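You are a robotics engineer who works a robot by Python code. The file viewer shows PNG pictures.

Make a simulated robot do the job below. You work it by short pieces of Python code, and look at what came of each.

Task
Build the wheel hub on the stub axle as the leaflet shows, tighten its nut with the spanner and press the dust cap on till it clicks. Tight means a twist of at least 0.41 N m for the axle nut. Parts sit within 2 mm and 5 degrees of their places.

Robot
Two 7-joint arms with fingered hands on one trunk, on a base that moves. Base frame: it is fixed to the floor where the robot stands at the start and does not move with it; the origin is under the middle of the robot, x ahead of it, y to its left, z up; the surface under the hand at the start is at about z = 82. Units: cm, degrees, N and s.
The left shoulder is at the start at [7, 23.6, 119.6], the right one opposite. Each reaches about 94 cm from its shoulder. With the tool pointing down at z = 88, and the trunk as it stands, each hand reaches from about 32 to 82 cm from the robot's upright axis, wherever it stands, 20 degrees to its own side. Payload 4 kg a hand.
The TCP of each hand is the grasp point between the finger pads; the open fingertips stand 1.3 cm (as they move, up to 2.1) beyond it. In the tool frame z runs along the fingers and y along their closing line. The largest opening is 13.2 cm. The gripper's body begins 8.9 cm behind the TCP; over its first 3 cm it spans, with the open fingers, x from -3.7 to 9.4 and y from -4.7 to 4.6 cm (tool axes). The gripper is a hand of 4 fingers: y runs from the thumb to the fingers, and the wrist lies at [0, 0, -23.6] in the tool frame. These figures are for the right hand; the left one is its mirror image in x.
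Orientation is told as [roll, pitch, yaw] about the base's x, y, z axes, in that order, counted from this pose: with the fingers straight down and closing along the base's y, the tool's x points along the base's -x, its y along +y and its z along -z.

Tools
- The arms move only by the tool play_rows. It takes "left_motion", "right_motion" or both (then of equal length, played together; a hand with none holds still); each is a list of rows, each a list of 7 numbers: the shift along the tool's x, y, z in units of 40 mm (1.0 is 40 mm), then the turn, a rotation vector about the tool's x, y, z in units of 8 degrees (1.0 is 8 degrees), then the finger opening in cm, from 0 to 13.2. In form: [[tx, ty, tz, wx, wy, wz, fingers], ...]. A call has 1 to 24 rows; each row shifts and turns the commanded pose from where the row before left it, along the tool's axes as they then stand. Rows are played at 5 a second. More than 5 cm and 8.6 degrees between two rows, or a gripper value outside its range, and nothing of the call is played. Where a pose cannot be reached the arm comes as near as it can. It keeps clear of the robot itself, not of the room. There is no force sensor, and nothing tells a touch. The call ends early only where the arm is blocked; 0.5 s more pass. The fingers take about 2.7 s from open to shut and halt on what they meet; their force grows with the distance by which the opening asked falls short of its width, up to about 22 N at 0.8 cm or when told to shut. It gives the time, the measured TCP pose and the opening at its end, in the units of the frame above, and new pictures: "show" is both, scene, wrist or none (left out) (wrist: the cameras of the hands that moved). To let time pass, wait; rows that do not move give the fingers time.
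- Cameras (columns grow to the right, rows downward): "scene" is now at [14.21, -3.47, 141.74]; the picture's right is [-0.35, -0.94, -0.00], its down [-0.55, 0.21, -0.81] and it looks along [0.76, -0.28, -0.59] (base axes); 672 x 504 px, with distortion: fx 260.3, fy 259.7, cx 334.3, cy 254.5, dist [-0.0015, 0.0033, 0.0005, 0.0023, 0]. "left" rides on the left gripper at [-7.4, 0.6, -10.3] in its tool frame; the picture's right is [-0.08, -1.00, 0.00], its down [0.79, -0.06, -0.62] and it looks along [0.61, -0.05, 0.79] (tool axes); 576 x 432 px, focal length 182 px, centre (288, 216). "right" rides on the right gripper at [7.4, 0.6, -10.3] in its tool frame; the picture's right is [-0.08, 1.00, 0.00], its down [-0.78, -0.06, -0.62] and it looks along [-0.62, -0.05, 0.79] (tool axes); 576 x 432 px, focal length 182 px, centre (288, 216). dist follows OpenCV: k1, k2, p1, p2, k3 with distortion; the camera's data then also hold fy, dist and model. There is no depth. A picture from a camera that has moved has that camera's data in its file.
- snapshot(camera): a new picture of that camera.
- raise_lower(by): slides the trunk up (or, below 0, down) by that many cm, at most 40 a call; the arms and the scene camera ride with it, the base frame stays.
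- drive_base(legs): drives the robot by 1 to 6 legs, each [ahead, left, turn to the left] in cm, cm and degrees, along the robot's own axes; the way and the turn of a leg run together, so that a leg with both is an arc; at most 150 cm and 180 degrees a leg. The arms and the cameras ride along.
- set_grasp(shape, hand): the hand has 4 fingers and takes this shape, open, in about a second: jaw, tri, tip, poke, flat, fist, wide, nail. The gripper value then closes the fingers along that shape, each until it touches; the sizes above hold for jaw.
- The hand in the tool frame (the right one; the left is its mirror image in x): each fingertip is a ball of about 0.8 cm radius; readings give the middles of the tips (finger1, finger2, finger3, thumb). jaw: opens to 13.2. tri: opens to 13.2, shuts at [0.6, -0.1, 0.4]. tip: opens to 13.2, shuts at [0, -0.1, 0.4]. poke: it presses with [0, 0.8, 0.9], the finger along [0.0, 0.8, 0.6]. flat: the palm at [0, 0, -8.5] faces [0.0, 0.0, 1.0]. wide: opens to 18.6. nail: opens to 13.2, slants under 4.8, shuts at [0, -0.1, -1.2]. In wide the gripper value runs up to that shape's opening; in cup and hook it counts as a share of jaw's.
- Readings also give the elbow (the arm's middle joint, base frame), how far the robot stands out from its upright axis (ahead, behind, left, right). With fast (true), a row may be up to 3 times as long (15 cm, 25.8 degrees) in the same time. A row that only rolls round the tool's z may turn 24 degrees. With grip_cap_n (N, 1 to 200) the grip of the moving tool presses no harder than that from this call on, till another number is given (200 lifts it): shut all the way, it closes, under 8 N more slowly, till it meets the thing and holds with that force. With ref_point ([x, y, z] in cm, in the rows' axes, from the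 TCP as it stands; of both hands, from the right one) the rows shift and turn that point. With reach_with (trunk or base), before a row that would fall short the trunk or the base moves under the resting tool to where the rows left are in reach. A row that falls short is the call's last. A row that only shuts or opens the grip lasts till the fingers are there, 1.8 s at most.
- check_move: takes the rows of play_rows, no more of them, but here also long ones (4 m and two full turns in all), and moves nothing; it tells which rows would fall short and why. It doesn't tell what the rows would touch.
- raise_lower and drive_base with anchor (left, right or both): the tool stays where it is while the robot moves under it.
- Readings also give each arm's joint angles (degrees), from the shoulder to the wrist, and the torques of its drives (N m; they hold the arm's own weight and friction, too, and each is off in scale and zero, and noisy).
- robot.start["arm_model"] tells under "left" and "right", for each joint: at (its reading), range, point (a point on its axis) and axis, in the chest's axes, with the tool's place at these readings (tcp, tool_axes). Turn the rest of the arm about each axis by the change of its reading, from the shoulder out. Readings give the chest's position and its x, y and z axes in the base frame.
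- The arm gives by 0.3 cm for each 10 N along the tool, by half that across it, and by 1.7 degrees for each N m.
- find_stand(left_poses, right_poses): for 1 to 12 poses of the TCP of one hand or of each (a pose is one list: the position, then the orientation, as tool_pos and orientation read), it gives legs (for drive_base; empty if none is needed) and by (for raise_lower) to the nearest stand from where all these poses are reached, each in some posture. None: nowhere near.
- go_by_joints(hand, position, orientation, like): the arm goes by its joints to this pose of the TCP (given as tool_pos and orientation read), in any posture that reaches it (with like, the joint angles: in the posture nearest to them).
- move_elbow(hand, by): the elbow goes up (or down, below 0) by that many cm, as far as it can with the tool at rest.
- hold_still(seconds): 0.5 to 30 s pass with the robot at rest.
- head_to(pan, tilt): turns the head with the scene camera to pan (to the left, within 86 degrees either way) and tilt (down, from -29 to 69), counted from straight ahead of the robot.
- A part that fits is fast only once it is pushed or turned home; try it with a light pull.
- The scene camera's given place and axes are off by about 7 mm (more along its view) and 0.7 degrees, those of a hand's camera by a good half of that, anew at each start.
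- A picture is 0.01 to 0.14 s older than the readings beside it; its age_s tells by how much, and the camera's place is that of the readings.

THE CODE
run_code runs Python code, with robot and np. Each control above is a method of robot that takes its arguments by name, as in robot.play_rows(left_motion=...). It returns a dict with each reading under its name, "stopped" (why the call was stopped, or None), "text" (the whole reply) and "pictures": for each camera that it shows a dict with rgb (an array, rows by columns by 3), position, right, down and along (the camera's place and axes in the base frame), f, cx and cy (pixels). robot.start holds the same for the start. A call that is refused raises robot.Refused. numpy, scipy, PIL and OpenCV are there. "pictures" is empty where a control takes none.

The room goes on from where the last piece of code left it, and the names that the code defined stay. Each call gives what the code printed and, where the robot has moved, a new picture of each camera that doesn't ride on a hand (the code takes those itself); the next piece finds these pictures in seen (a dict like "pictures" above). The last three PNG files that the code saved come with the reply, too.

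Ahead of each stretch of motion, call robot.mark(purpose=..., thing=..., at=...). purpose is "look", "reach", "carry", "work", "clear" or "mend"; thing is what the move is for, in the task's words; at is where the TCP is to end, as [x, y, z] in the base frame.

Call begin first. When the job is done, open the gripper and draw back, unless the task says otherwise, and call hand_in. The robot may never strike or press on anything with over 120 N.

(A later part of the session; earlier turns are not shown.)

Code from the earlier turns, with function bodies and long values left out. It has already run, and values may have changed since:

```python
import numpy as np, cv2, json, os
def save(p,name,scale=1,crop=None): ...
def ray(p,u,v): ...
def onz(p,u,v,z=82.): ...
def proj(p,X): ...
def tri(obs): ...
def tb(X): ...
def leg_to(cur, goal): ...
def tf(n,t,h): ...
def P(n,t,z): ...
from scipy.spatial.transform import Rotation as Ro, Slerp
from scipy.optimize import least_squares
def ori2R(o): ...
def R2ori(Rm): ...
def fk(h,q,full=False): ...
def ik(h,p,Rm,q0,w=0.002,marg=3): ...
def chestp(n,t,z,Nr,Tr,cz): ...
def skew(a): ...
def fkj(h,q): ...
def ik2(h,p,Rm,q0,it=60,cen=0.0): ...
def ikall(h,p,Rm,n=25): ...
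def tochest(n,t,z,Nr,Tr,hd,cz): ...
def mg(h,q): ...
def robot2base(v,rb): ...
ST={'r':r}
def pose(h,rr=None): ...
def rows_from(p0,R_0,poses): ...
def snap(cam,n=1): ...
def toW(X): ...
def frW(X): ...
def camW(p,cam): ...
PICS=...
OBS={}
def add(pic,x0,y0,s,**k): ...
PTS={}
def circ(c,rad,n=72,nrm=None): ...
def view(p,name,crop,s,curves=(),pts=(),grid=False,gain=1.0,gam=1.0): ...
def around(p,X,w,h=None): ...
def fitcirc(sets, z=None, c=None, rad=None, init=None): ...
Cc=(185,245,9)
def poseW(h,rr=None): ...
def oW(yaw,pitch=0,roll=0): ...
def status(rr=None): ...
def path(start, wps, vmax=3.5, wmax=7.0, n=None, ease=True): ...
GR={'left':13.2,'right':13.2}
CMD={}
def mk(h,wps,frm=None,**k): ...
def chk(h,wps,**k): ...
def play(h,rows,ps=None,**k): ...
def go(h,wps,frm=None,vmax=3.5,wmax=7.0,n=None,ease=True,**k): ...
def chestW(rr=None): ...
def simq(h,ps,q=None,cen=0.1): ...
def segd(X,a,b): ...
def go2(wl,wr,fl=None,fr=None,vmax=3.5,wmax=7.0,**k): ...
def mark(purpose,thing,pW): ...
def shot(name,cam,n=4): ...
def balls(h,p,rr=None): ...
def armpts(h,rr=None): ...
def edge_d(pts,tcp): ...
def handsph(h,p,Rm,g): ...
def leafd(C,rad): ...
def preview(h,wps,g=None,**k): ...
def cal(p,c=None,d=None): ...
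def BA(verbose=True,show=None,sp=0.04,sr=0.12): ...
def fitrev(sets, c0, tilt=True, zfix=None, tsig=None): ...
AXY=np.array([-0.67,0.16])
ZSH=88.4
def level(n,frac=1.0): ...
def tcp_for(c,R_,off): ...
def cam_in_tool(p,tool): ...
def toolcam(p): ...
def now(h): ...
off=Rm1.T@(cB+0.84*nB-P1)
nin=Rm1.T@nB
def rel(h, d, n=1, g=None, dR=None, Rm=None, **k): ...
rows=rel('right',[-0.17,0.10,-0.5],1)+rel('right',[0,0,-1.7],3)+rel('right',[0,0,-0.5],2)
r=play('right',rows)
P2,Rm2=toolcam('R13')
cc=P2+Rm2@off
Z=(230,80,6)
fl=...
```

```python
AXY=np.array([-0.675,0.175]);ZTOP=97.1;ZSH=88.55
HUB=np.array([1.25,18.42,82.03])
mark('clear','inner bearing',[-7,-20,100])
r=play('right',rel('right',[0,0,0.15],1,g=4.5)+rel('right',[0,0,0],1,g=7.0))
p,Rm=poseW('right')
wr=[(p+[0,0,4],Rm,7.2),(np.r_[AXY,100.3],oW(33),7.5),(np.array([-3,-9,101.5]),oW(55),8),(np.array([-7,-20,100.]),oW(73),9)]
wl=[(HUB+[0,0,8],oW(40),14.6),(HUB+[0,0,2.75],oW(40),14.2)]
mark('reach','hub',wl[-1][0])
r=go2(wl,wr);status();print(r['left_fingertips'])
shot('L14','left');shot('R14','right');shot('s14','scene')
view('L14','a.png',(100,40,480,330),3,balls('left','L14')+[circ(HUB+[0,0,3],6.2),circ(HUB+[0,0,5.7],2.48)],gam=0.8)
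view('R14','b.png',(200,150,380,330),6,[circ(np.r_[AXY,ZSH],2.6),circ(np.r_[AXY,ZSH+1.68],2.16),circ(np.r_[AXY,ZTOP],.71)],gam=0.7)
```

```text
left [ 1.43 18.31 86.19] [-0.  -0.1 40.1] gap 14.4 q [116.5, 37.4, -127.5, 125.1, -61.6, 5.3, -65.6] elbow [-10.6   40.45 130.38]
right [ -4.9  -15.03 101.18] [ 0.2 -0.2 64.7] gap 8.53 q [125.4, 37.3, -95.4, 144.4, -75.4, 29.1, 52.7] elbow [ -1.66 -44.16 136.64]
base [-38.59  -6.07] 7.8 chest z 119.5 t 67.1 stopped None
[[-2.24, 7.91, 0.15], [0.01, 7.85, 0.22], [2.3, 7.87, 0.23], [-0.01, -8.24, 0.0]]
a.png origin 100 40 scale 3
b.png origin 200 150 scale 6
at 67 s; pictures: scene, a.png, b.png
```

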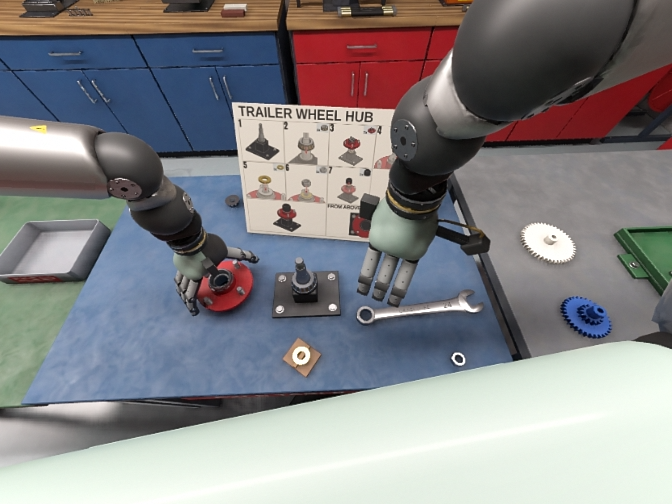

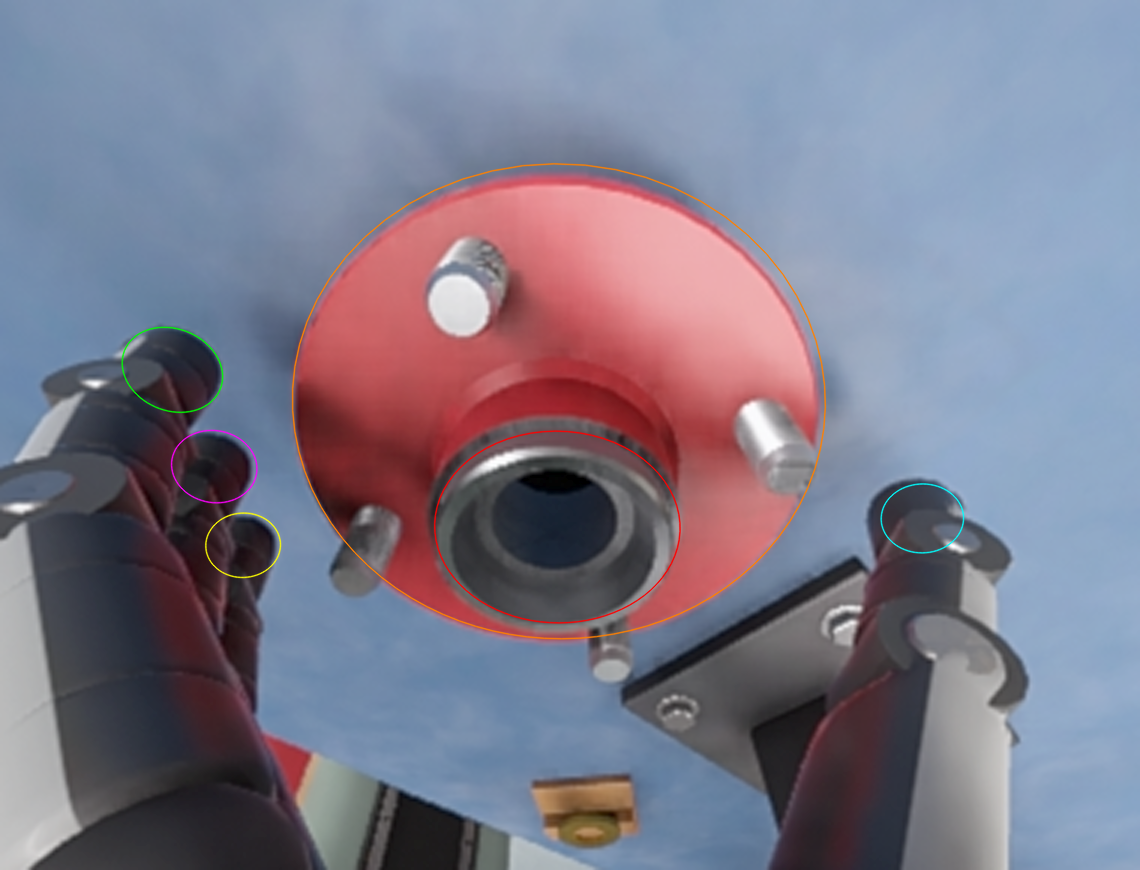

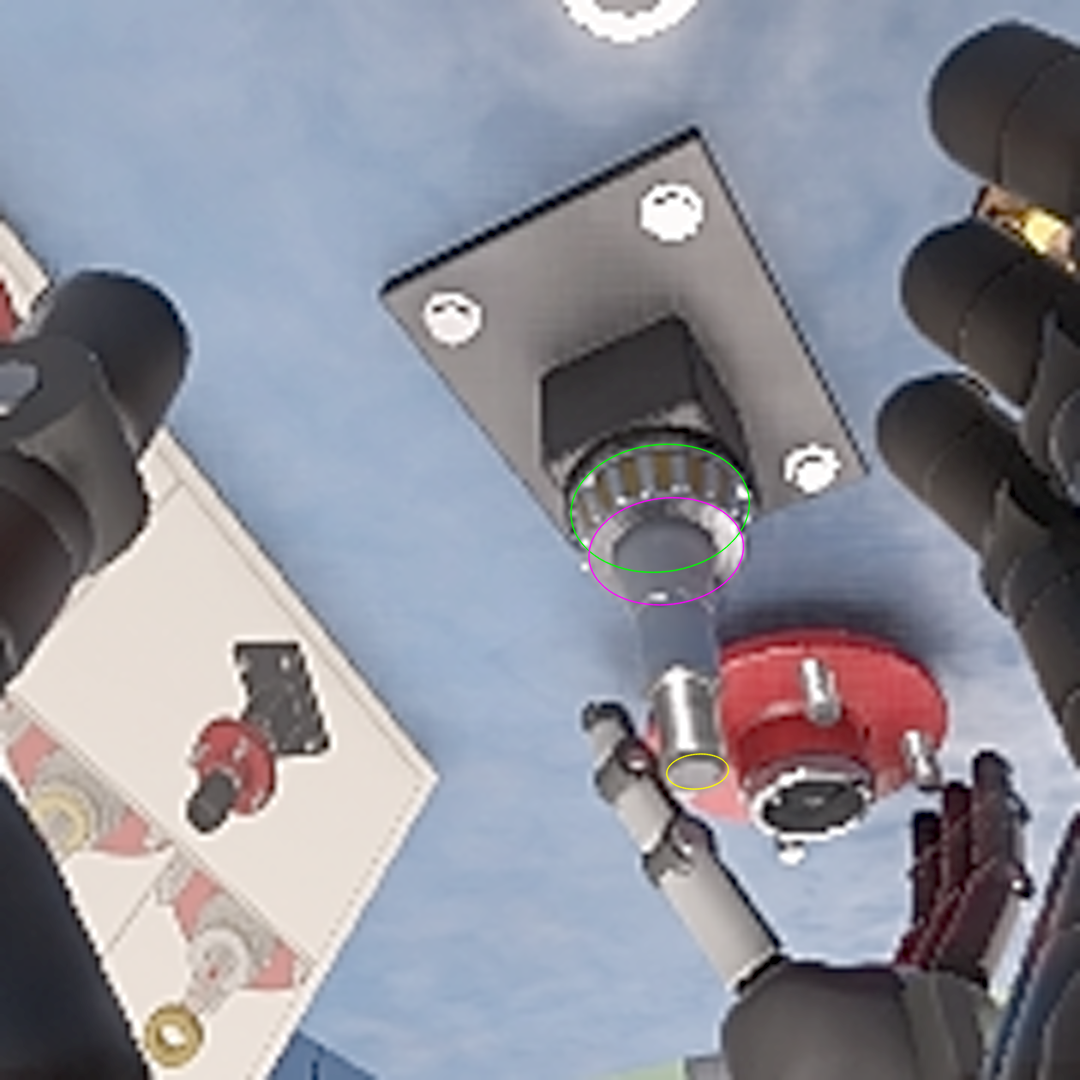

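```python
print([ (k,r[k]) for k in r if k not in robot.start])
def extra(rr):
    ex=[l for l in rr['text'].split('\n') if l.split(':')[0] not in robot.start]
    if ex: print('NOTE',ex)
def play(h,rows,ps=None,**k):
    for i in range(0,len(rows),24):
        rr=robot.play_rows(**{h+'_motion':rows[i:i+24]},**k);ST['r']=rr;GR[h]=rows[i:i+24][-1][6];extra(rr)
        if rr['stopped'] or 'cut short' in rr['text']: print('STOPPED',rr['stopped']);break
    if ps: CMD[h]=(ps[-1][0].copy(),ps[-1][1].copy())
    return rr
def go2(wl,wr,fl=None,fr=None,vmax=3.5,wmax=7.0,check=False,**k):
    n=max(len(mk('left',wl,frm=fl,vmax=vmax,wmax=wmax)[0]),len(mk('right',wr,frm=fr,vmax=vmax,wmax=wmax)[0]))
    (a,pa),(b,pb)=mk('left',wl,frm=fl,n=n,vmax=vmax,wmax=wmax),mk('right',wr,frm=fr,n=n,vmax=vmax,wmax=wmax);assert len(a)==len(b)
    if check:
        idx=np.unique(np.round(np.linspace(0,n-1,min(n,24))).astype(int))
        t=robot.check_move(left_motion=rows_from(*(fl or poseW('left')),[pa[i] for i in idx]),right_motion=rows_from(*(fr or poseW('right')),[pb[i] for i in idx]))['text'];print(n,'rows',t.split('fingertips')[0]);return 'every row is in reach' in t
    for i in range(0,n,24):
        rr=robot.play_rows(left_motion=a[i:i+24],right_motion=b[i:i+24],**k);ST['r']=rr;GR['left']=a[i:i+24][-1][6];GR['right']=b[i:i+24][-1][6];extra(rr)
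        if rr['stopped'] or 'cut short' in rr['text']: print('STOPPED',rr['stopped']);break
    CMD['left']=pa[-1][:2];CMD['right']=pb[-1][:2]
    return rr
GR['left']=14.4;GR['right']=8.5
add('L14',100,40,3,sL=(460,305),sF=(791,475),sN=(353,580),sR=(611,669),pNL=(622,702),wL=(531,787),wF=(632,780),wash=(589,829))
add('R14',200,150,6,pNR=(697,137),pFR=(383,297),pNL=(868,472),top=(695,768),lBL=(438,778))
BA(show=['top','sL','sF','sN','sR','wash'],sp=0.08,sr=0.1)
HUB[:2]=np.mean([PTS[k] for k in('sL','sF','sN','sR')],0)[:2];print(HUB)
Z=(100,40,3)
print(fitcirc([('L14',Z,[(296,400),(340,280),(440,203),(560,182),(700,215),(790,305),(817,400),(745,560),(480,628),(310,480)])],c=HUB,init=85))
P2,Rm2=toolcam('L14');Pm=(P2+poseW('left')[0])/2;print(P2,Pm)
mark('reach','hub',HUB+[0,0,2.72])
d=HUB+[0,0,2.72]-Pm
r=play('left',rel('left',d,2,g=13.6)+[[0,0,0,0,0,0,13.0],[0,0,0,0,0,0,0],[0,0,0,0,0,0,0]],grip_cap_n=22);status();print(r['left_fingertips'])
shot('L15','left');view('L15','a.png',(100,40,480,330),3,balls('left','L15')+[circ(HUB+[0,0,3],6.1),circ(HUB+[0,0,5.7],2.48)],gam=0.8)
```

```text
[('right hand out of reach, approached as far as the arm can', 'row 9 (row 9: joint 4 at its end (1 is at the shoulder); short by 1.5 cm and 2.0 degrees)'), ("left joints allow a turn about the tool's z of", [110.0, -240.0]), ("right joints allow a turn about the tool's z of", [120.0, -220.0])]
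{'scene': array([-0.36, -0.39,  1.  , -0.07, -0.36,  0.47]), 'left': array([-0.05,  0.06,  0.15, -0.42, -0.28, -0.26]), 'right': array([-0.09,  0.12,  0.18, -0.06,  0.21,  0.26])}
{'s5': array([-0.01, -0.03, -0.  ,  0.03, -0.01,  0.02]), 'L4': array([ 0.  ,  0.04, -0.02, -0.01,  0.02, -0.05]), 'R4': array([ 0.02, -0.01,  0.05,  0.07, -0.02, -0.03]), 's4': array([ 0.  , -0.  ,  0.  ,  0.01, -0.  , -0.02]), 'L6': array([ 0.03,  0.11,  0.07, -0.01,  0.01, -0.01]), 'R6': array([ 0.01,  0.  ,  0.  , -0.  ,  0.  , -0.  ]), 's6': array([ 0.  ,  0.02,  0.01, -0.04, -0.  ,  0.01]), 'R11': array([-0.03,  0.08, -0.05, -0.05, -0.03, -0.  ]), 'R12': array([ 0.07, -0.02, -0.03, -0.06,  0.15,  0.01]), 'R13': array([-0.12, -0.06,  0.11, -0.02, -0.07,  0.03]), 'L13': array([-0.08, -0.03,  0.04,  0.08, -0.02,  0.  ]), 'L14': array([ 0.02, -0.1 , -0.08, -0.11, -0.04,  0.02]), 'R14': array([ 0.02,  0.02, -0.04,  0.05,  0.01,  0.02])}
sF [ 5.49 16.12 87.22] sd [0.13 0.13 0.2 ] {'s5': 0.2, 'L4': 0.4, 'L6': 0.2, 'L13': 0.0, 'L14': 0.1}
sL [ 3.51 22.75 87.29] sd [0.13 0.13 0.21] {'s5': 0.1, 'L4': 0.1, 'L6': 0.1, 'L13': 0.1, 'L14': 0.1}
sN [-3.1  20.74 87.24] sd [0.13 0.13 0.2 ] {'s5': 0.4, 'L4': 0.0, 'L6': 0.1, 'L13': 0.1, 'L14': 0.1}
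sR [-1.15 14.09 87.21] sd [0.12 0.13 0.19] {'s5': 0.3, 'L4': 0.8, 'L6': 0.1, 'L13': 0.2, 'L14': 0.1}
top [-0.71  0.19 97.14] sd [0.11 0.11 0.18] {'s5': 0.5, 'L4': 0.2, 'R4': 0.1, 'R12': 0.1, 'R13': 0.1, 'R14': 0.6}
wash [-14.44   1.01  83.55] sd [0.12 0.13 0.2 ] {'s5': 0.4, 'L4': 0.3, 'R4': 0.3, 'L6': 0.2, 'L13': 0.2, 'L14': 0.6}
[ 1.18 18.43 82.03]
(array([ 1.18, 18.43, 84.9 ,  6.15]), 0.071)
[ 1.34 18.15 86.05] [ 1.38 18.23 86.12]
NOTE ["left joints allow a turn about the tool's z of: [110.0, -240.0]"]
left [ 1.39 18.47 84.86] [-0.1 -0.1 40.2] gap 11.39 q [113.9, 38.3, -126.7, 124.5, -62.2, 3.4, -66.6] elbow [-10.65  40.93 129.47]
right [ -4.82 -14.91 101.2 ] [ 0.3 -0.2 64.7] gap 8.53 q [125.5, 37.3, -95.4, 144.2, -75.4, 29.3, 52.6] elbow [ -1.85 -43.78 136.06]
base [-38.59  -6.07] 7.8 chest z 119.31 t 70.3 stopped None
[[-2.31, 6.23, 0.61], [-0.04, 6.68, 0.56], [2.28, 6.43, 0.51], [0.04, -6.83, 0.37]]
a.png origin 100 40 scale 3
at 70 s; pictures: scene, a.png
```

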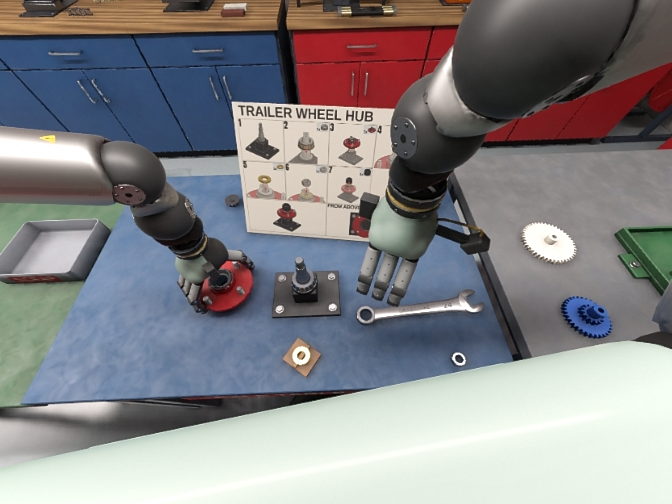

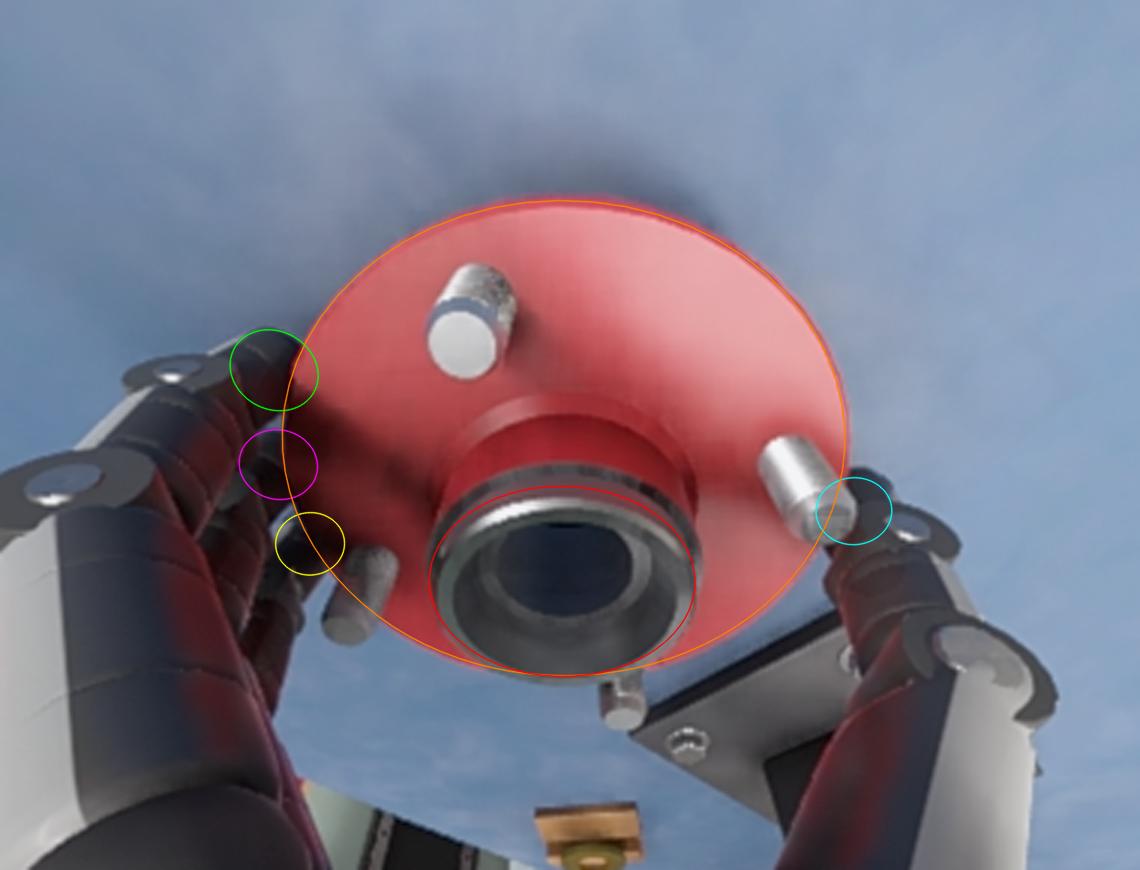

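```python
def extra(rr):
    ex=[l for l in rr['text'].split('\n') if l.split(':')[0] not in robot.start and 'joints allow' not in l]
    if ex: print('NOTE',ex)
AXY=np.array([-0.70,0.185]);ZTOP=97.13
p,Rm=poseW('left');PL0=(toolcam('L15'),(p,Rm))
wl=[(p+[0,0,6],oW(39),0),(np.array([0.8,13.5,100.5]),oW(32),0),(np.array([-0.3,5,102.3]),oW(25.5),0),(np.r_[AXY+[0.1,0],101.8],oW(23),0)]
wr=[(np.array([1,-23,100.]),oW(92),9)]
if go2(wl,wr,vmax=2.8,check=True):
    mark('carry','hub',wl[-1][0])
    r=go2(wl,wr,vmax=2.8);status();print(r['left_fingertips'],r['left_joint torques'])
    shot('L16','left');shot('R16','right');shot('s16','scene')
    view('L16','a.png',(100,40,480,330),3,gam=0.8)
    view('R16','b.png',(200,190,380,350),6,[circ(np.r_[AXY,ZSH],2.6),circ(np.r_[AXY,ZTOP],.71)],gam=0.7)
```

```text
13 rows every row is in reach
left 
left [ -0.73   0.24 101.94] [-0.1  0.  23. ] gap 11.38 q [128.9, 15.4, -103.8, 122.1, -66.6, 29.7, -56.5] elbow [ -8.85  28.12 140.22]
right [  1.19 -22.94  99.91] [ 0.  -0.1 91.7] gap 8.9 q [135.4, 49.3, -116.3, 139.0, -74.7, 25.7, 2.5] elbow [ -6.87 -50.68 136.28]
base [-38.6   -6.06] 7.8 chest z 119.5 t 74.0 stopped None
[[-2.31, 6.23, 0.61], [-0.03, 6.56, 0.65], [2.32, 6.26, 0.54], [0.04, -6.83, 0.37]] [19.59, 3.59, 10.21, -5.79, 0.02, 0.11, 0.02]
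a.png origin 100 40 scale 3
b.png origin 200 190 scale 6
at 74 s; pictures: scene, a.png, b.png
```

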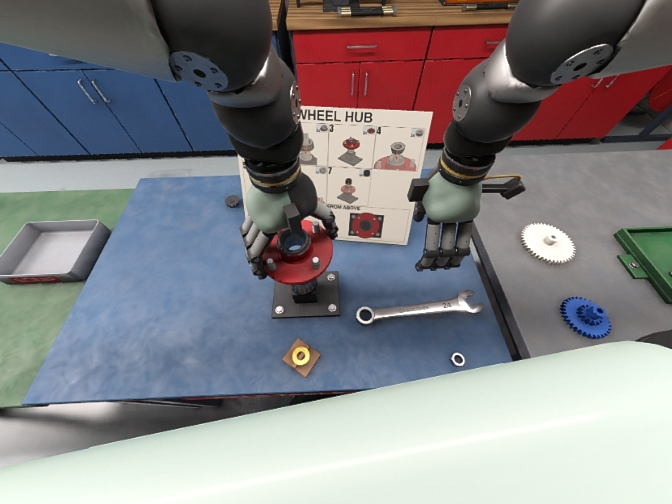

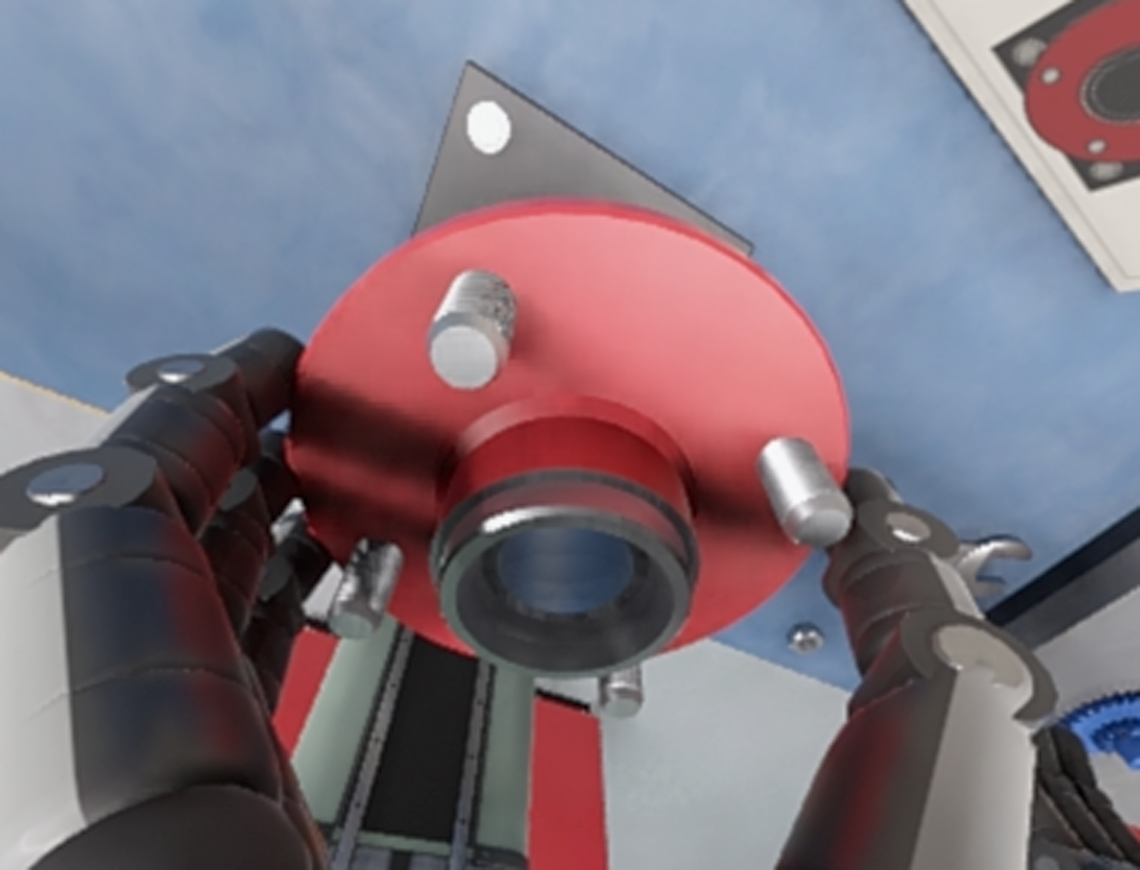

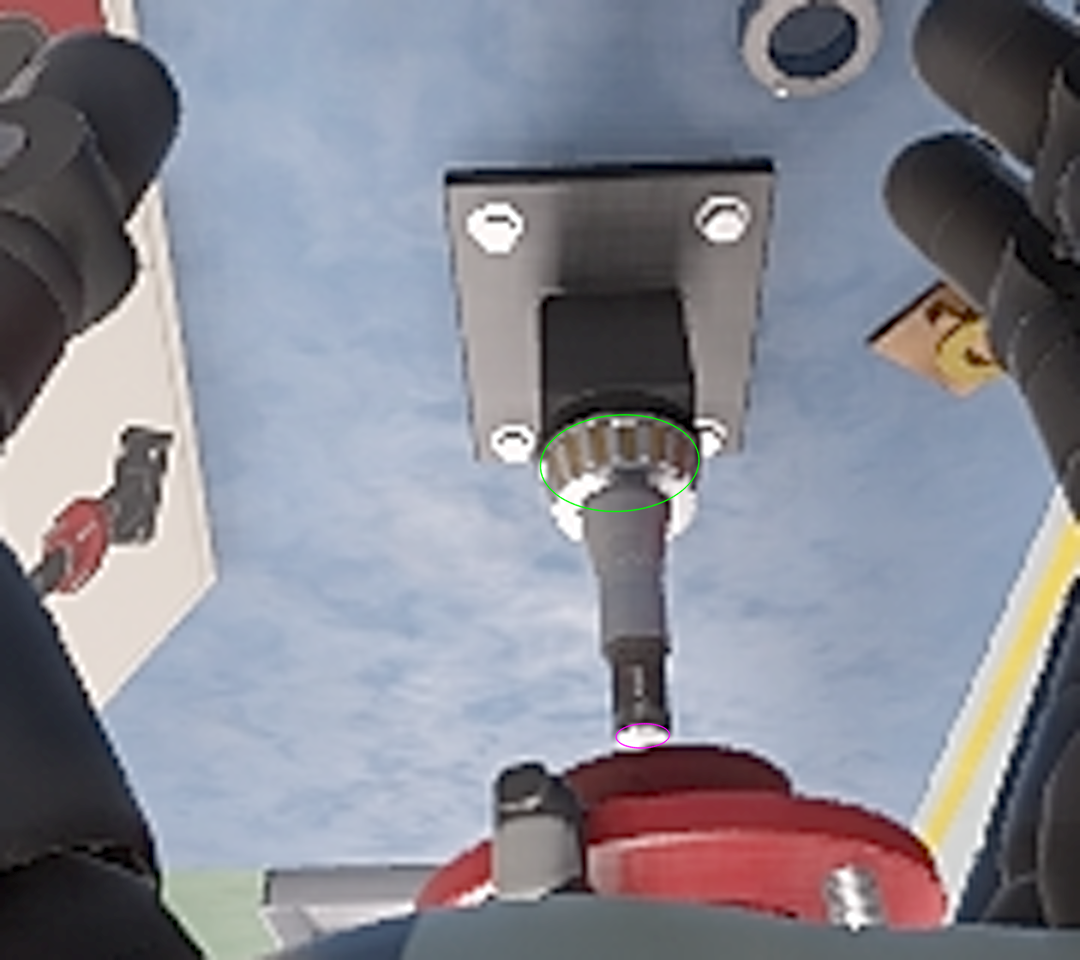

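```python
view('s16','c.png',(255,210,345,300),10,gam=0.8)
H0=np.r_[HUB[:2],82.03];STUD={k:PTS[k]-H0 for k in('sL','sF','sN','sR')}
def fitpose(obs,model,c0,R0_=np.eye(3)):
    def f(x):
        Rm=Ro.from_rotvec(x[3:]).as_matrix()@R0_
        return np.concatenate([proj(cal(PICS[p]),x[:3]+Rm@model[k])[0]-np.array([z[0]+U/z[2],z[1]+V/z[2]]) for p,z,d in obs for k,(U,V) in d.items()])
    s=least_squares(f,np.r_[c0,0,0,0]);Rm=Ro.from_rotvec(s.x[3:]).as_matrix()@R0_
    sd=np.sqrt(np.diag(np.linalg.pinv(s.jac.T@s.jac)))*0.4
    print('origin',s.x[:3],'axis tilt',np.degrees(Rm[:2,2]),'yaw',round(np.degrees(np.arctan2(Rm[1,0],Rm[0,0])),1),'res',np.round(s.fun,1),'sd',sd[:3],np.degrees(sd[3:]));return s.x[:3],Rm
add('L16',100,40,3,pFL=(469,62),pFR=(753,246),lBR=(1119,293),nut=(805,640))
add('R16',200,190,6,pNR=(774,172),pFR=(445,184),pFL=(477,461),pNL=(742,452),top=(641,736),lBL=(216,577),wF=(868,346),wL=(965,396),ring=(812,36))
BA(show=['top','nut','ring'],sp=0.08,sr=0.1)
fitpose([('L15',(100,40,3),dict(sL=(463,347),sF=(826,522),sN=(346,630),sR=(623,716)))],STUD,H0)
cH,RH=fitpose([('L16',(100,40,3),dict(sL=(463,358),sF=(824,524),sN=(352,625),sR=(622,704)))],STUD,[-.7,.2,99])
nH=RH[:,2]
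view('R16','b.png',(240,280,380,350),8,[circ(cH,3.1,nrm=nH),circ(cH+2.2*nH,6.15,nrm=nH),circ(cH+2.95*nH,6.15,nrm=nH),circ(np.r_[AXY,ZTOP],.71)],gam=0.6)
view('L16','a.png',(170,80,400,290),5,[circ(cH+2.95*nH,6.15,nrm=nH),circ(cH+5.85*nH,2.2,nrm=nH)],gam=0.7)
```

```text
c.png origin 255 210 scale 10
{'scene': array([-0.39, -0.4 ,  0.93, -0.02, -0.33,  0.45]), 'left': array([-0.03, -0.01,  0.08, -0.36, -0.3 , -0.31]), 'right': array([-0.12,  0.15,  0.24, -0.02,  0.19,  0.26])}
{'s5': array([-0.02, -0.02, -0.  ,  0.02, -0.  ,  0.04]), 'L4': array([ 0.01,  0.07, -0.03, -0.04,  0.03, -0.01]), 'R4': array([ 0.  , -0.01,  0.04,  0.07, -0.01, -0.04]), 's4': array([ 0.  , -0.01, -0.  ,  0.02, -0.01, -0.04]), 'L6': array([ 0.04,  0.13,  0.08, -0.01,  0.01,  0.  ]), 'R6': array([ 0.01,  0.  ,  0.  , -0.  ,  0.  , -0.  ]), 's6': array([ 0.  ,  0.02,  0.01, -0.05, -0.  ,  0.02]), 'R11': array([-0.02,  0.08, -0.06, -0.05, -0.02, -0.01]), 'R12': array([ 0.07, -0.02, -0.04, -0.06,  0.16,  0.01]), 'R13': array([-0.11, -0.06,  0.11, -0.02, -0.06,  0.02]), 'L13': array([-0.07, -0.01,  0.05,  0.07, -0.02,  0.01]), 'L14': array([ 0.02, -0.1 , -0.06, -0.11, -0.04,  0.03]), 'R14': array([ 0.  ,  0.01, -0.06,  0.06, -0.  ,  0.02]), 'L16': array([-0.01, -0.08, -0.03,  0.06, -0.  , -0.06]), 'R16': array([ 0.02,  0.02,  0.03, -0.  , -0.02,  0.02])}
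nut [-16.23 -29.9   82.85] sd [0.12 0.15 0.25] {'s5': 0.3, 'L4': 0.3, 'L16': 0.1}
ring [ -6.66 -12.59  83.22] sd [0.1  0.11 0.21] {'s5': 0.7, 'L4': 0.5, 'R4': 0.5, 'R16': 0.4}
top [-0.65  0.2  97.11] sd [0.09 0.09 0.18] {'s5': 0.4, 'L4': 0.1, 'R4': 0.2, 'R12': 0.1, 'R13': 0.1, 'R14': 0.6, 'R16': 0.2}
origin [ 1.29 18.46 82.09] axis tilt [-0.14 -0.78] yaw 0.1 res [-0.  -0.2 -0.1  0.2  0.1  0.2  0.2 -0.2] sd [0.03 0.04 0.03] [0.39 0.28 0.17]
origin [-0.79  0.2  99.09] axis tilt [-3.16 -1.9 ] yaw -16.9 res [ 0.  -0.2 -0.2  0.3 -0.1  0.1  0.3 -0.2] sd [0.04 0.04 0.03] [0.37 0.28 0.17]
b.png origin 240 280 scale 8
a.png origin 170 80 scale 5
at 74 s; pictures: c.png, b.png, a.png
```

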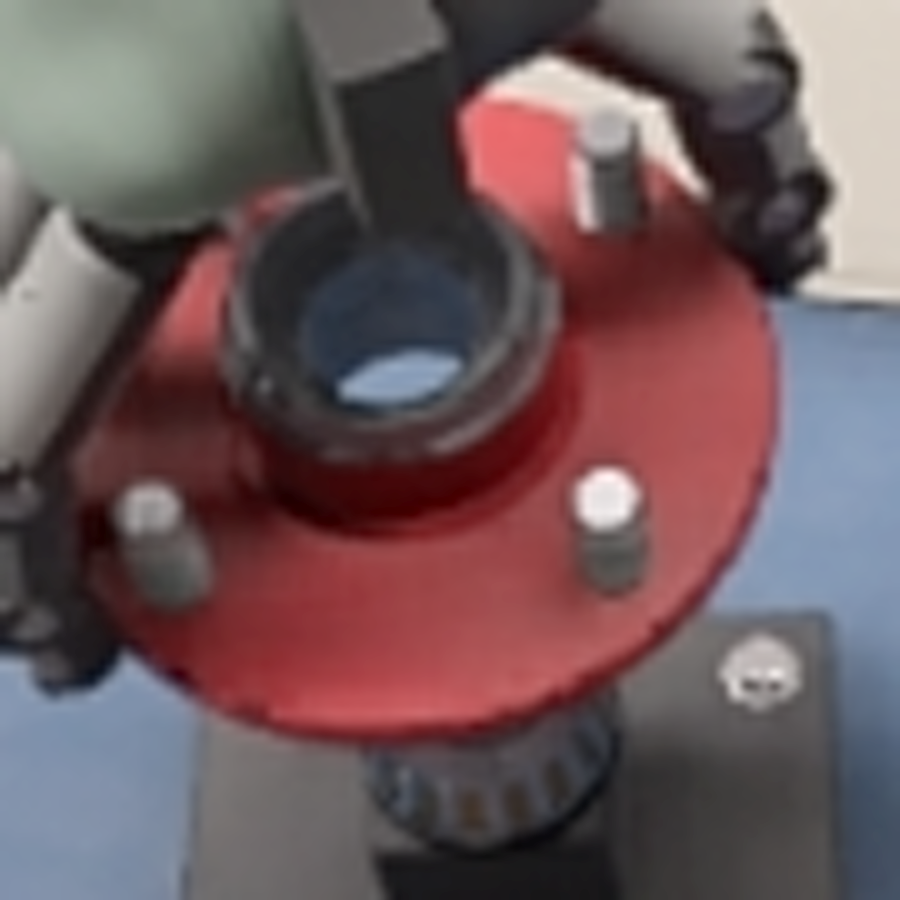

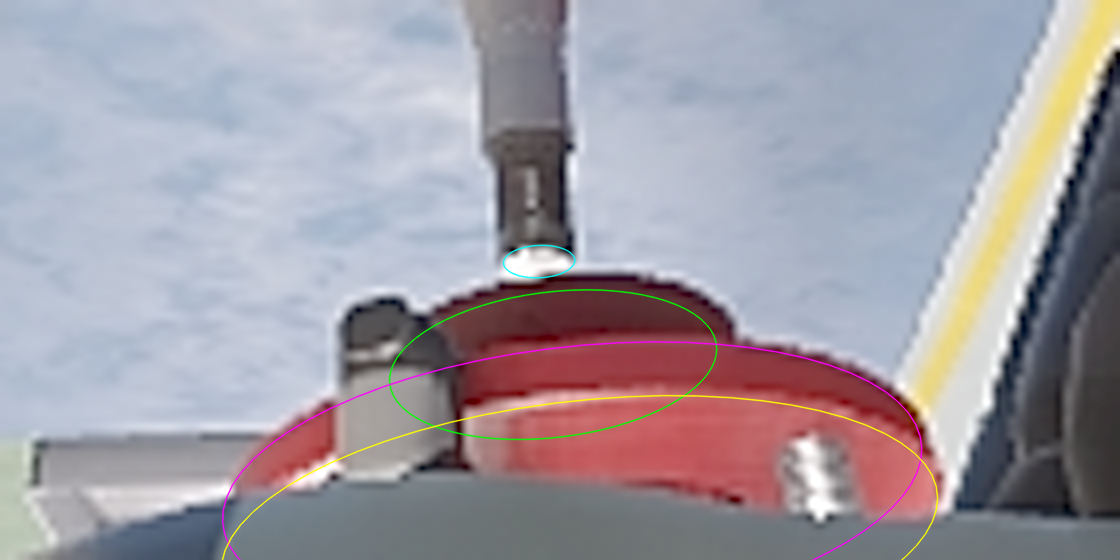

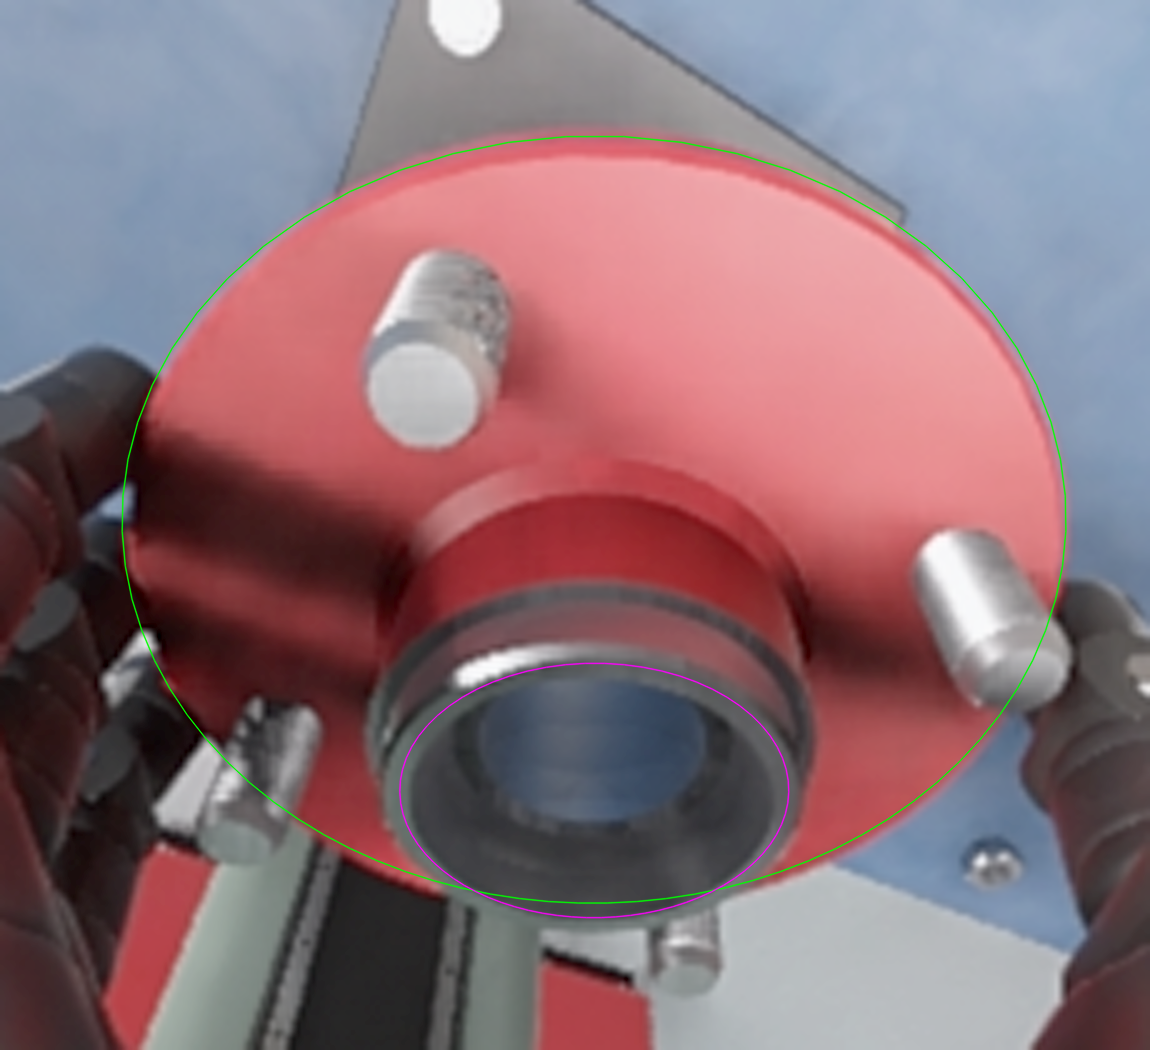

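```python
AXY=np.array([-0.66,0.2]);ZTOP=97.11
cH2=cH+[-0.06,0,0];nH2=nH+np.radians([0.1,0.5,0])
P1,Rm1=poseW('left');offH=Rm1.T@(cH2-P1);R1=level(nH2,0.95)@Rm1
R1=Ro.from_rotvec([0,0,-0.3],degrees=True).as_matrix()@R1
mark('carry','hub',tcp_for(np.r_[AXY,88.7],R1,offH))
wl=[(tcp_for(np.r_[AXY,97.7],R1,offH),R1,0),(tcp_for(np.r_[AXY,90.9],R1,offH),R1,0)]
r=go('left',wl,vmax=1.2,wmax=2);status();print(r['left_fingertips'],r['left_joint torques'],CMD['left'][0])
shot('L17','left');shot('R17','right');shot('s17','scene')
view('L17','a.png',(170,40,400,290),4,[circ(np.r_[AXY,ZTOP],.71)],gam=0.7)
view('R17','b.png',(240,200,380,350),8,[circ(np.r_[AXY,90.9],3.25),circ(np.r_[AXY,90.9+2.2],6.15),circ(np.r_[AXY,ZTOP],.71),circ(np.r_[AXY,ZSH],2.6)],gam=0.6)
view('s17','c.png',(255,230,345,320),10,[circ(np.r_[AXY,90.9+5.85],2.2),circ(np.r_[AXY,ZTOP],.71)],gam=0.7)
```

```text
left [-0.71  0.16 93.44] [-0.1  3.3 22.6] gap 11.34 q [119.1, 13.6, -110.7, 120.9, -62.3, 20.1, -58.4] elbow [ -5.16  27.54 135.62]
right [  1.16 -22.94  99.91] [ 0.  -0.1 91.7] gap 8.9 q [135.3, 49.3, -116.3, 139.1, -74.6, 25.6, 2.6] elbow [ -6.59 -50.68 136.55]
base [-38.6   -6.07] 7.8 chest z 119.6 t 76.2 stopped None
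[[-2.29, 6.08, 0.49], [-0.03, 6.56, 0.65], [2.32, 6.26, 0.54], [0.04, -6.83, 0.37]] [21.47, 3.11, 10.71, -3.29, 0.15, 0.32, 0.03] [-0.39  0.3  93.74]
a.png origin 170 40 scale 4
b.png origin 240 200 scale 8
c.png origin 255 230 scale 10
at 76 s; pictures: scene, a.png, b.png, c.png
```

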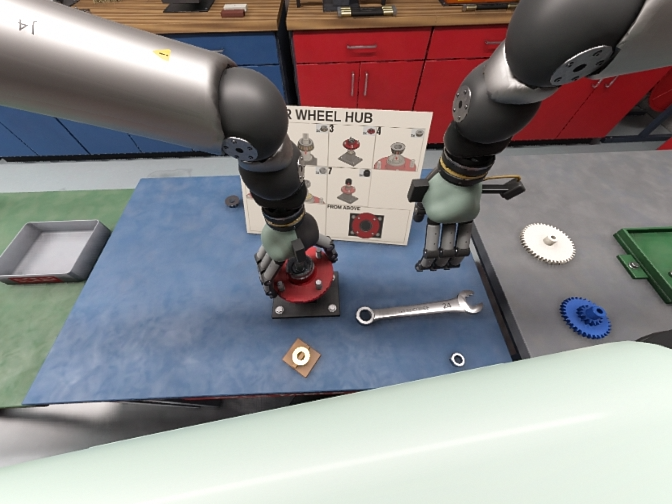

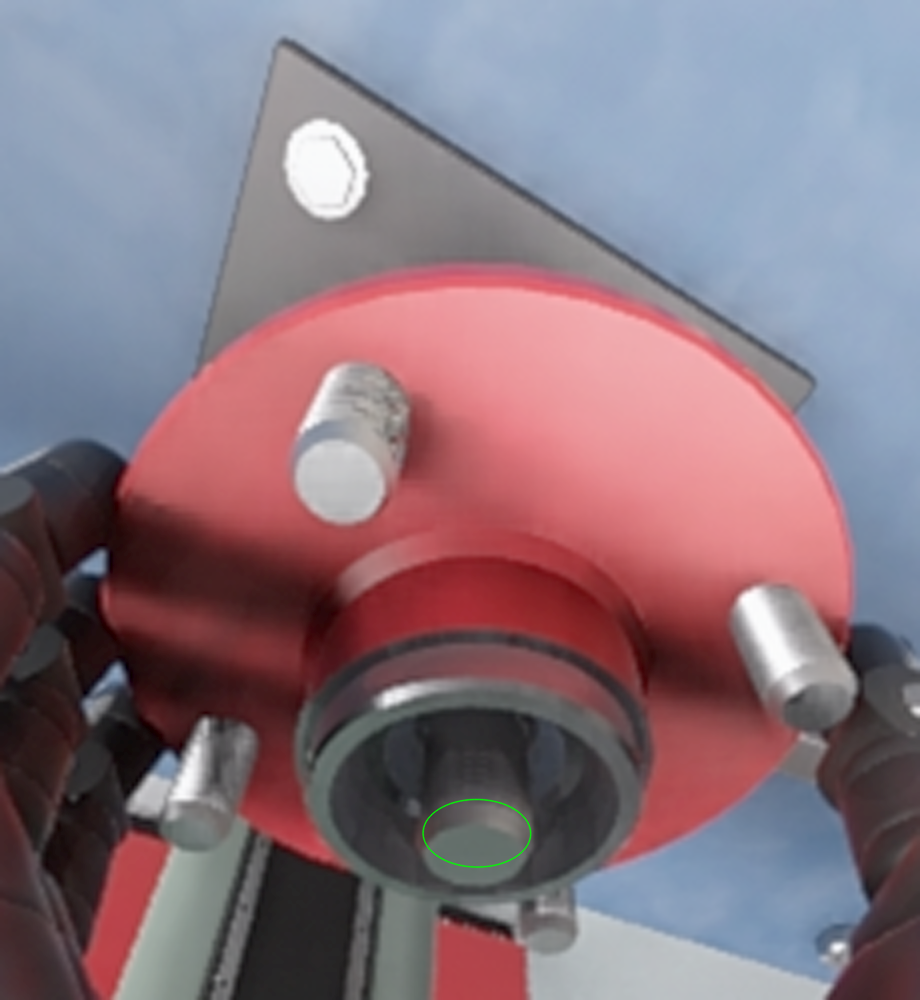

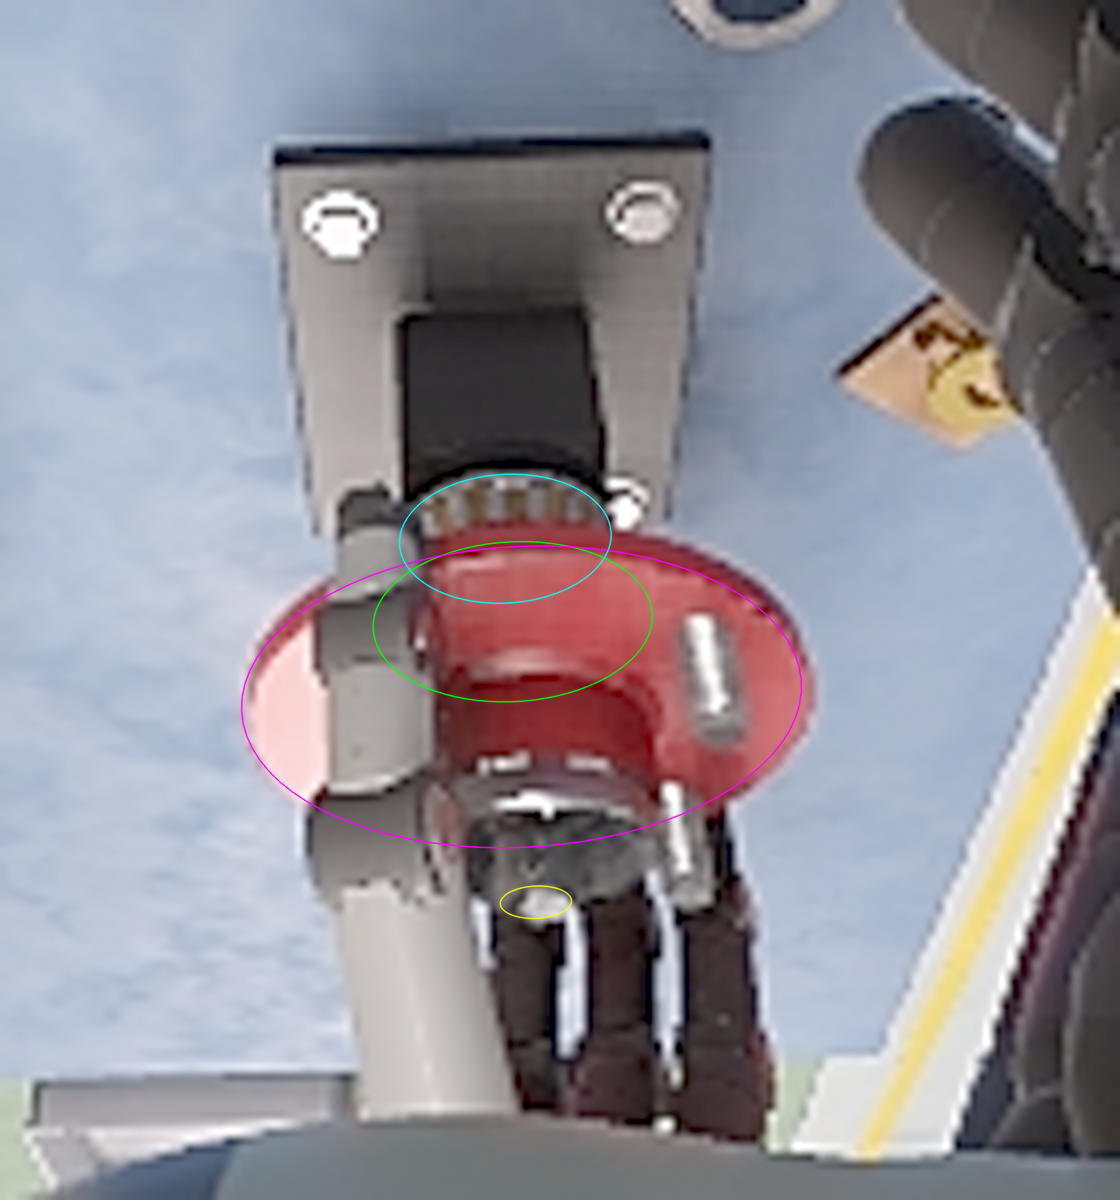

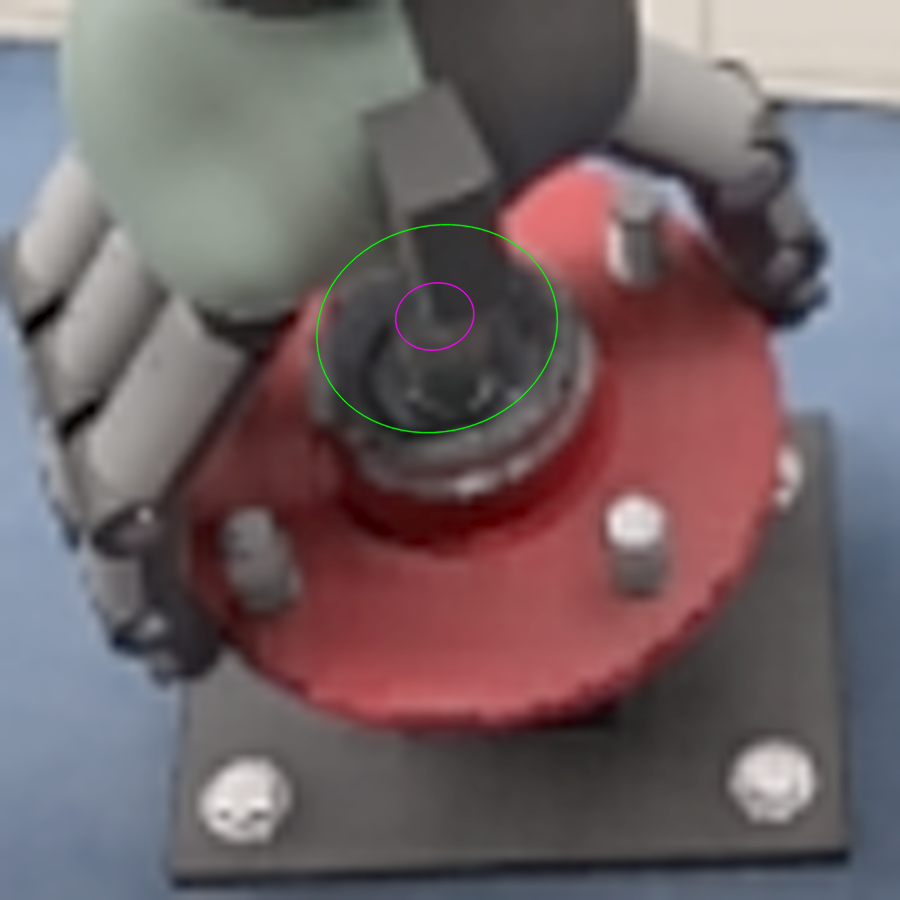

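```python
add('L17',170,40,4,pFL=(283,44),pFR=(817,383),top=(476,853),nut=(835,947))
add('R17',240,200,8,pNR=(710,150),pFR=(274,166),wF=(838,378),wL=(966,450))
BA(show=['top'],sp=0.08,sr=0.1)
cH,RH=fitpose([('L17',(170,40,4),dict(sL=(341,481),sF=(817,703),sN=(194,830),sR=(550,933)))],STUD,[-.7,.2,90.6])
print('nose centre',cH+5.85*RH[:,2])
print(toolcam('L17')[0],cal(PICS['L17'])['position']-PICS['L17']['position'])
```

```text
{'scene': array([-0.41, -0.37,  0.8 ,  0.02, -0.3 ,  0.52]), 'left': array([-0.07, -0.08, -0.03, -0.53, -0.29, -0.29]), 'right': array([-0.09,  0.19,  0.12, -0.04,  0.18,  0.28])}
{'s5': array([-0.02, -0.02, -0.01,  0.02, -0.01,  0.04]), 'L4': array([ 0.02,  0.09, -0.03, -0.03,  0.01, -0.01]), 'R4': array([-0.  , -0.02,  0.04,  0.08, -0.01, -0.04]), 's4': array([ 0.01, -0.02,  0.  ,  0.03,  0.  , -0.03]), 'L6': array([ 0.03,  0.16,  0.09, -0.02, -0.01,  0.01]), 'R6': array([-0.  , -0.01, -0.  ,  0.  , -0.  , -0.  ]), 's6': array([ 0.  ,  0.03,  0.01, -0.05, -0.01,  0.02]), 'R11': array([-0.02,  0.09, -0.06, -0.05, -0.02, -0.  ]), 'R12': array([ 0.08, -0.02, -0.03, -0.06,  0.16,  0.01]), 'R13': array([-0.11, -0.06,  0.12, -0.02, -0.06,  0.02]), 'L13': array([-0.08,  0.01,  0.06,  0.06, -0.03,  0.02]), 'L14': array([ 0.01, -0.06, -0.03, -0.11, -0.05,  0.03]), 'R14': array([ 0.01,  0.01, -0.06,  0.06,  0.  ,  0.02]), 'L16': array([ 0.  , -0.05,  0.04,  0.08, -0.04, -0.04]), 'R16': array([ 0.03,  0.03,  0.03,  0.  , -0.01,  0.02]), 'L17': array([-0.  , -0.15, -0.17, -0.04,  0.11, -0.05]), 'R17': array([-0.01,  0.01, -0.01, -0.02, -0.01,  0.02])}
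top [-0.69  0.21 97.22] sd [0.09 0.08 0.18] {'s5': 0.3, 'L4': 0.3, 'R4': 0.1, 'R12': 0.1, 'R13': 0.1, 'R14': 0.6, 'R16': 0.3, 'L17': 0.1}
origin [-0.66  0.24 90.5 ] axis tilt [-0.84 -0.53] yaw -17.3 res [ 0.   0.1  0.  -0.1 -0.1 -0.1  0.1  0.1] sd [0.04 0.04 0.03] [0.36 0.28 0.18]
nose centre [-0.74  0.19 96.35]
[-0.9   0.07 93.33] [ 0.24  0.2  -0.01]
at 76 s; pictures: none, as the robot has not moved
```

```python
rows=rel('left',[0.06,-0.02,-1.3],2)+rel('left',[0,0,-0.8],3)
r=play('left',rows);status();print(r['left_fingertips'],r['left_joint torques'])
shot('L18','left');shot('R18','right');shot('s18','scene')
view('L18','a.png',(170,40,400,290),4,[circ(PTS['top'],.71)],gam=0.7)
view('R18','b.png',(240,200,380,350),8,[circ(np.r_[AXY,88.6+2.2],6.15),circ(np.r_[AXY,88.6+5.85],2.3)],gam=0.6)
```

```text
left [-0.47  0.26 91.78] [-0.1  3.2 22.6] gap 11.33 q [117.1, 12.8, -111.9, 120.4, -61.8, 17.7, -58.7] elbow [ -4.49  26.84 134.01]
right [  1.15 -22.92  99.93] [ 0.  -0.1 91.7] gap 8.9 q [135.3, 49.3, -116.3, 139.1, -74.6, 25.5, 2.6] elbow [ -6.59 -50.68 136.55]
base [-38.59  -6.06] 7.8 chest z 119.61 t 77.5 stopped None
[[-2.18, 6.18, 0.46], [-0.03, 6.56, 0.65], [2.32, 6.26, 0.54], [0.04, -6.83, 0.37]] [18.2, 0.95, 8.9, -2.51, 0.85, 0.48, -0.09]
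a.png origin 170 40 scale 4
b.png origin 240 200 scale 8
at 78 s; pictures: scene, a.png, b.png
```

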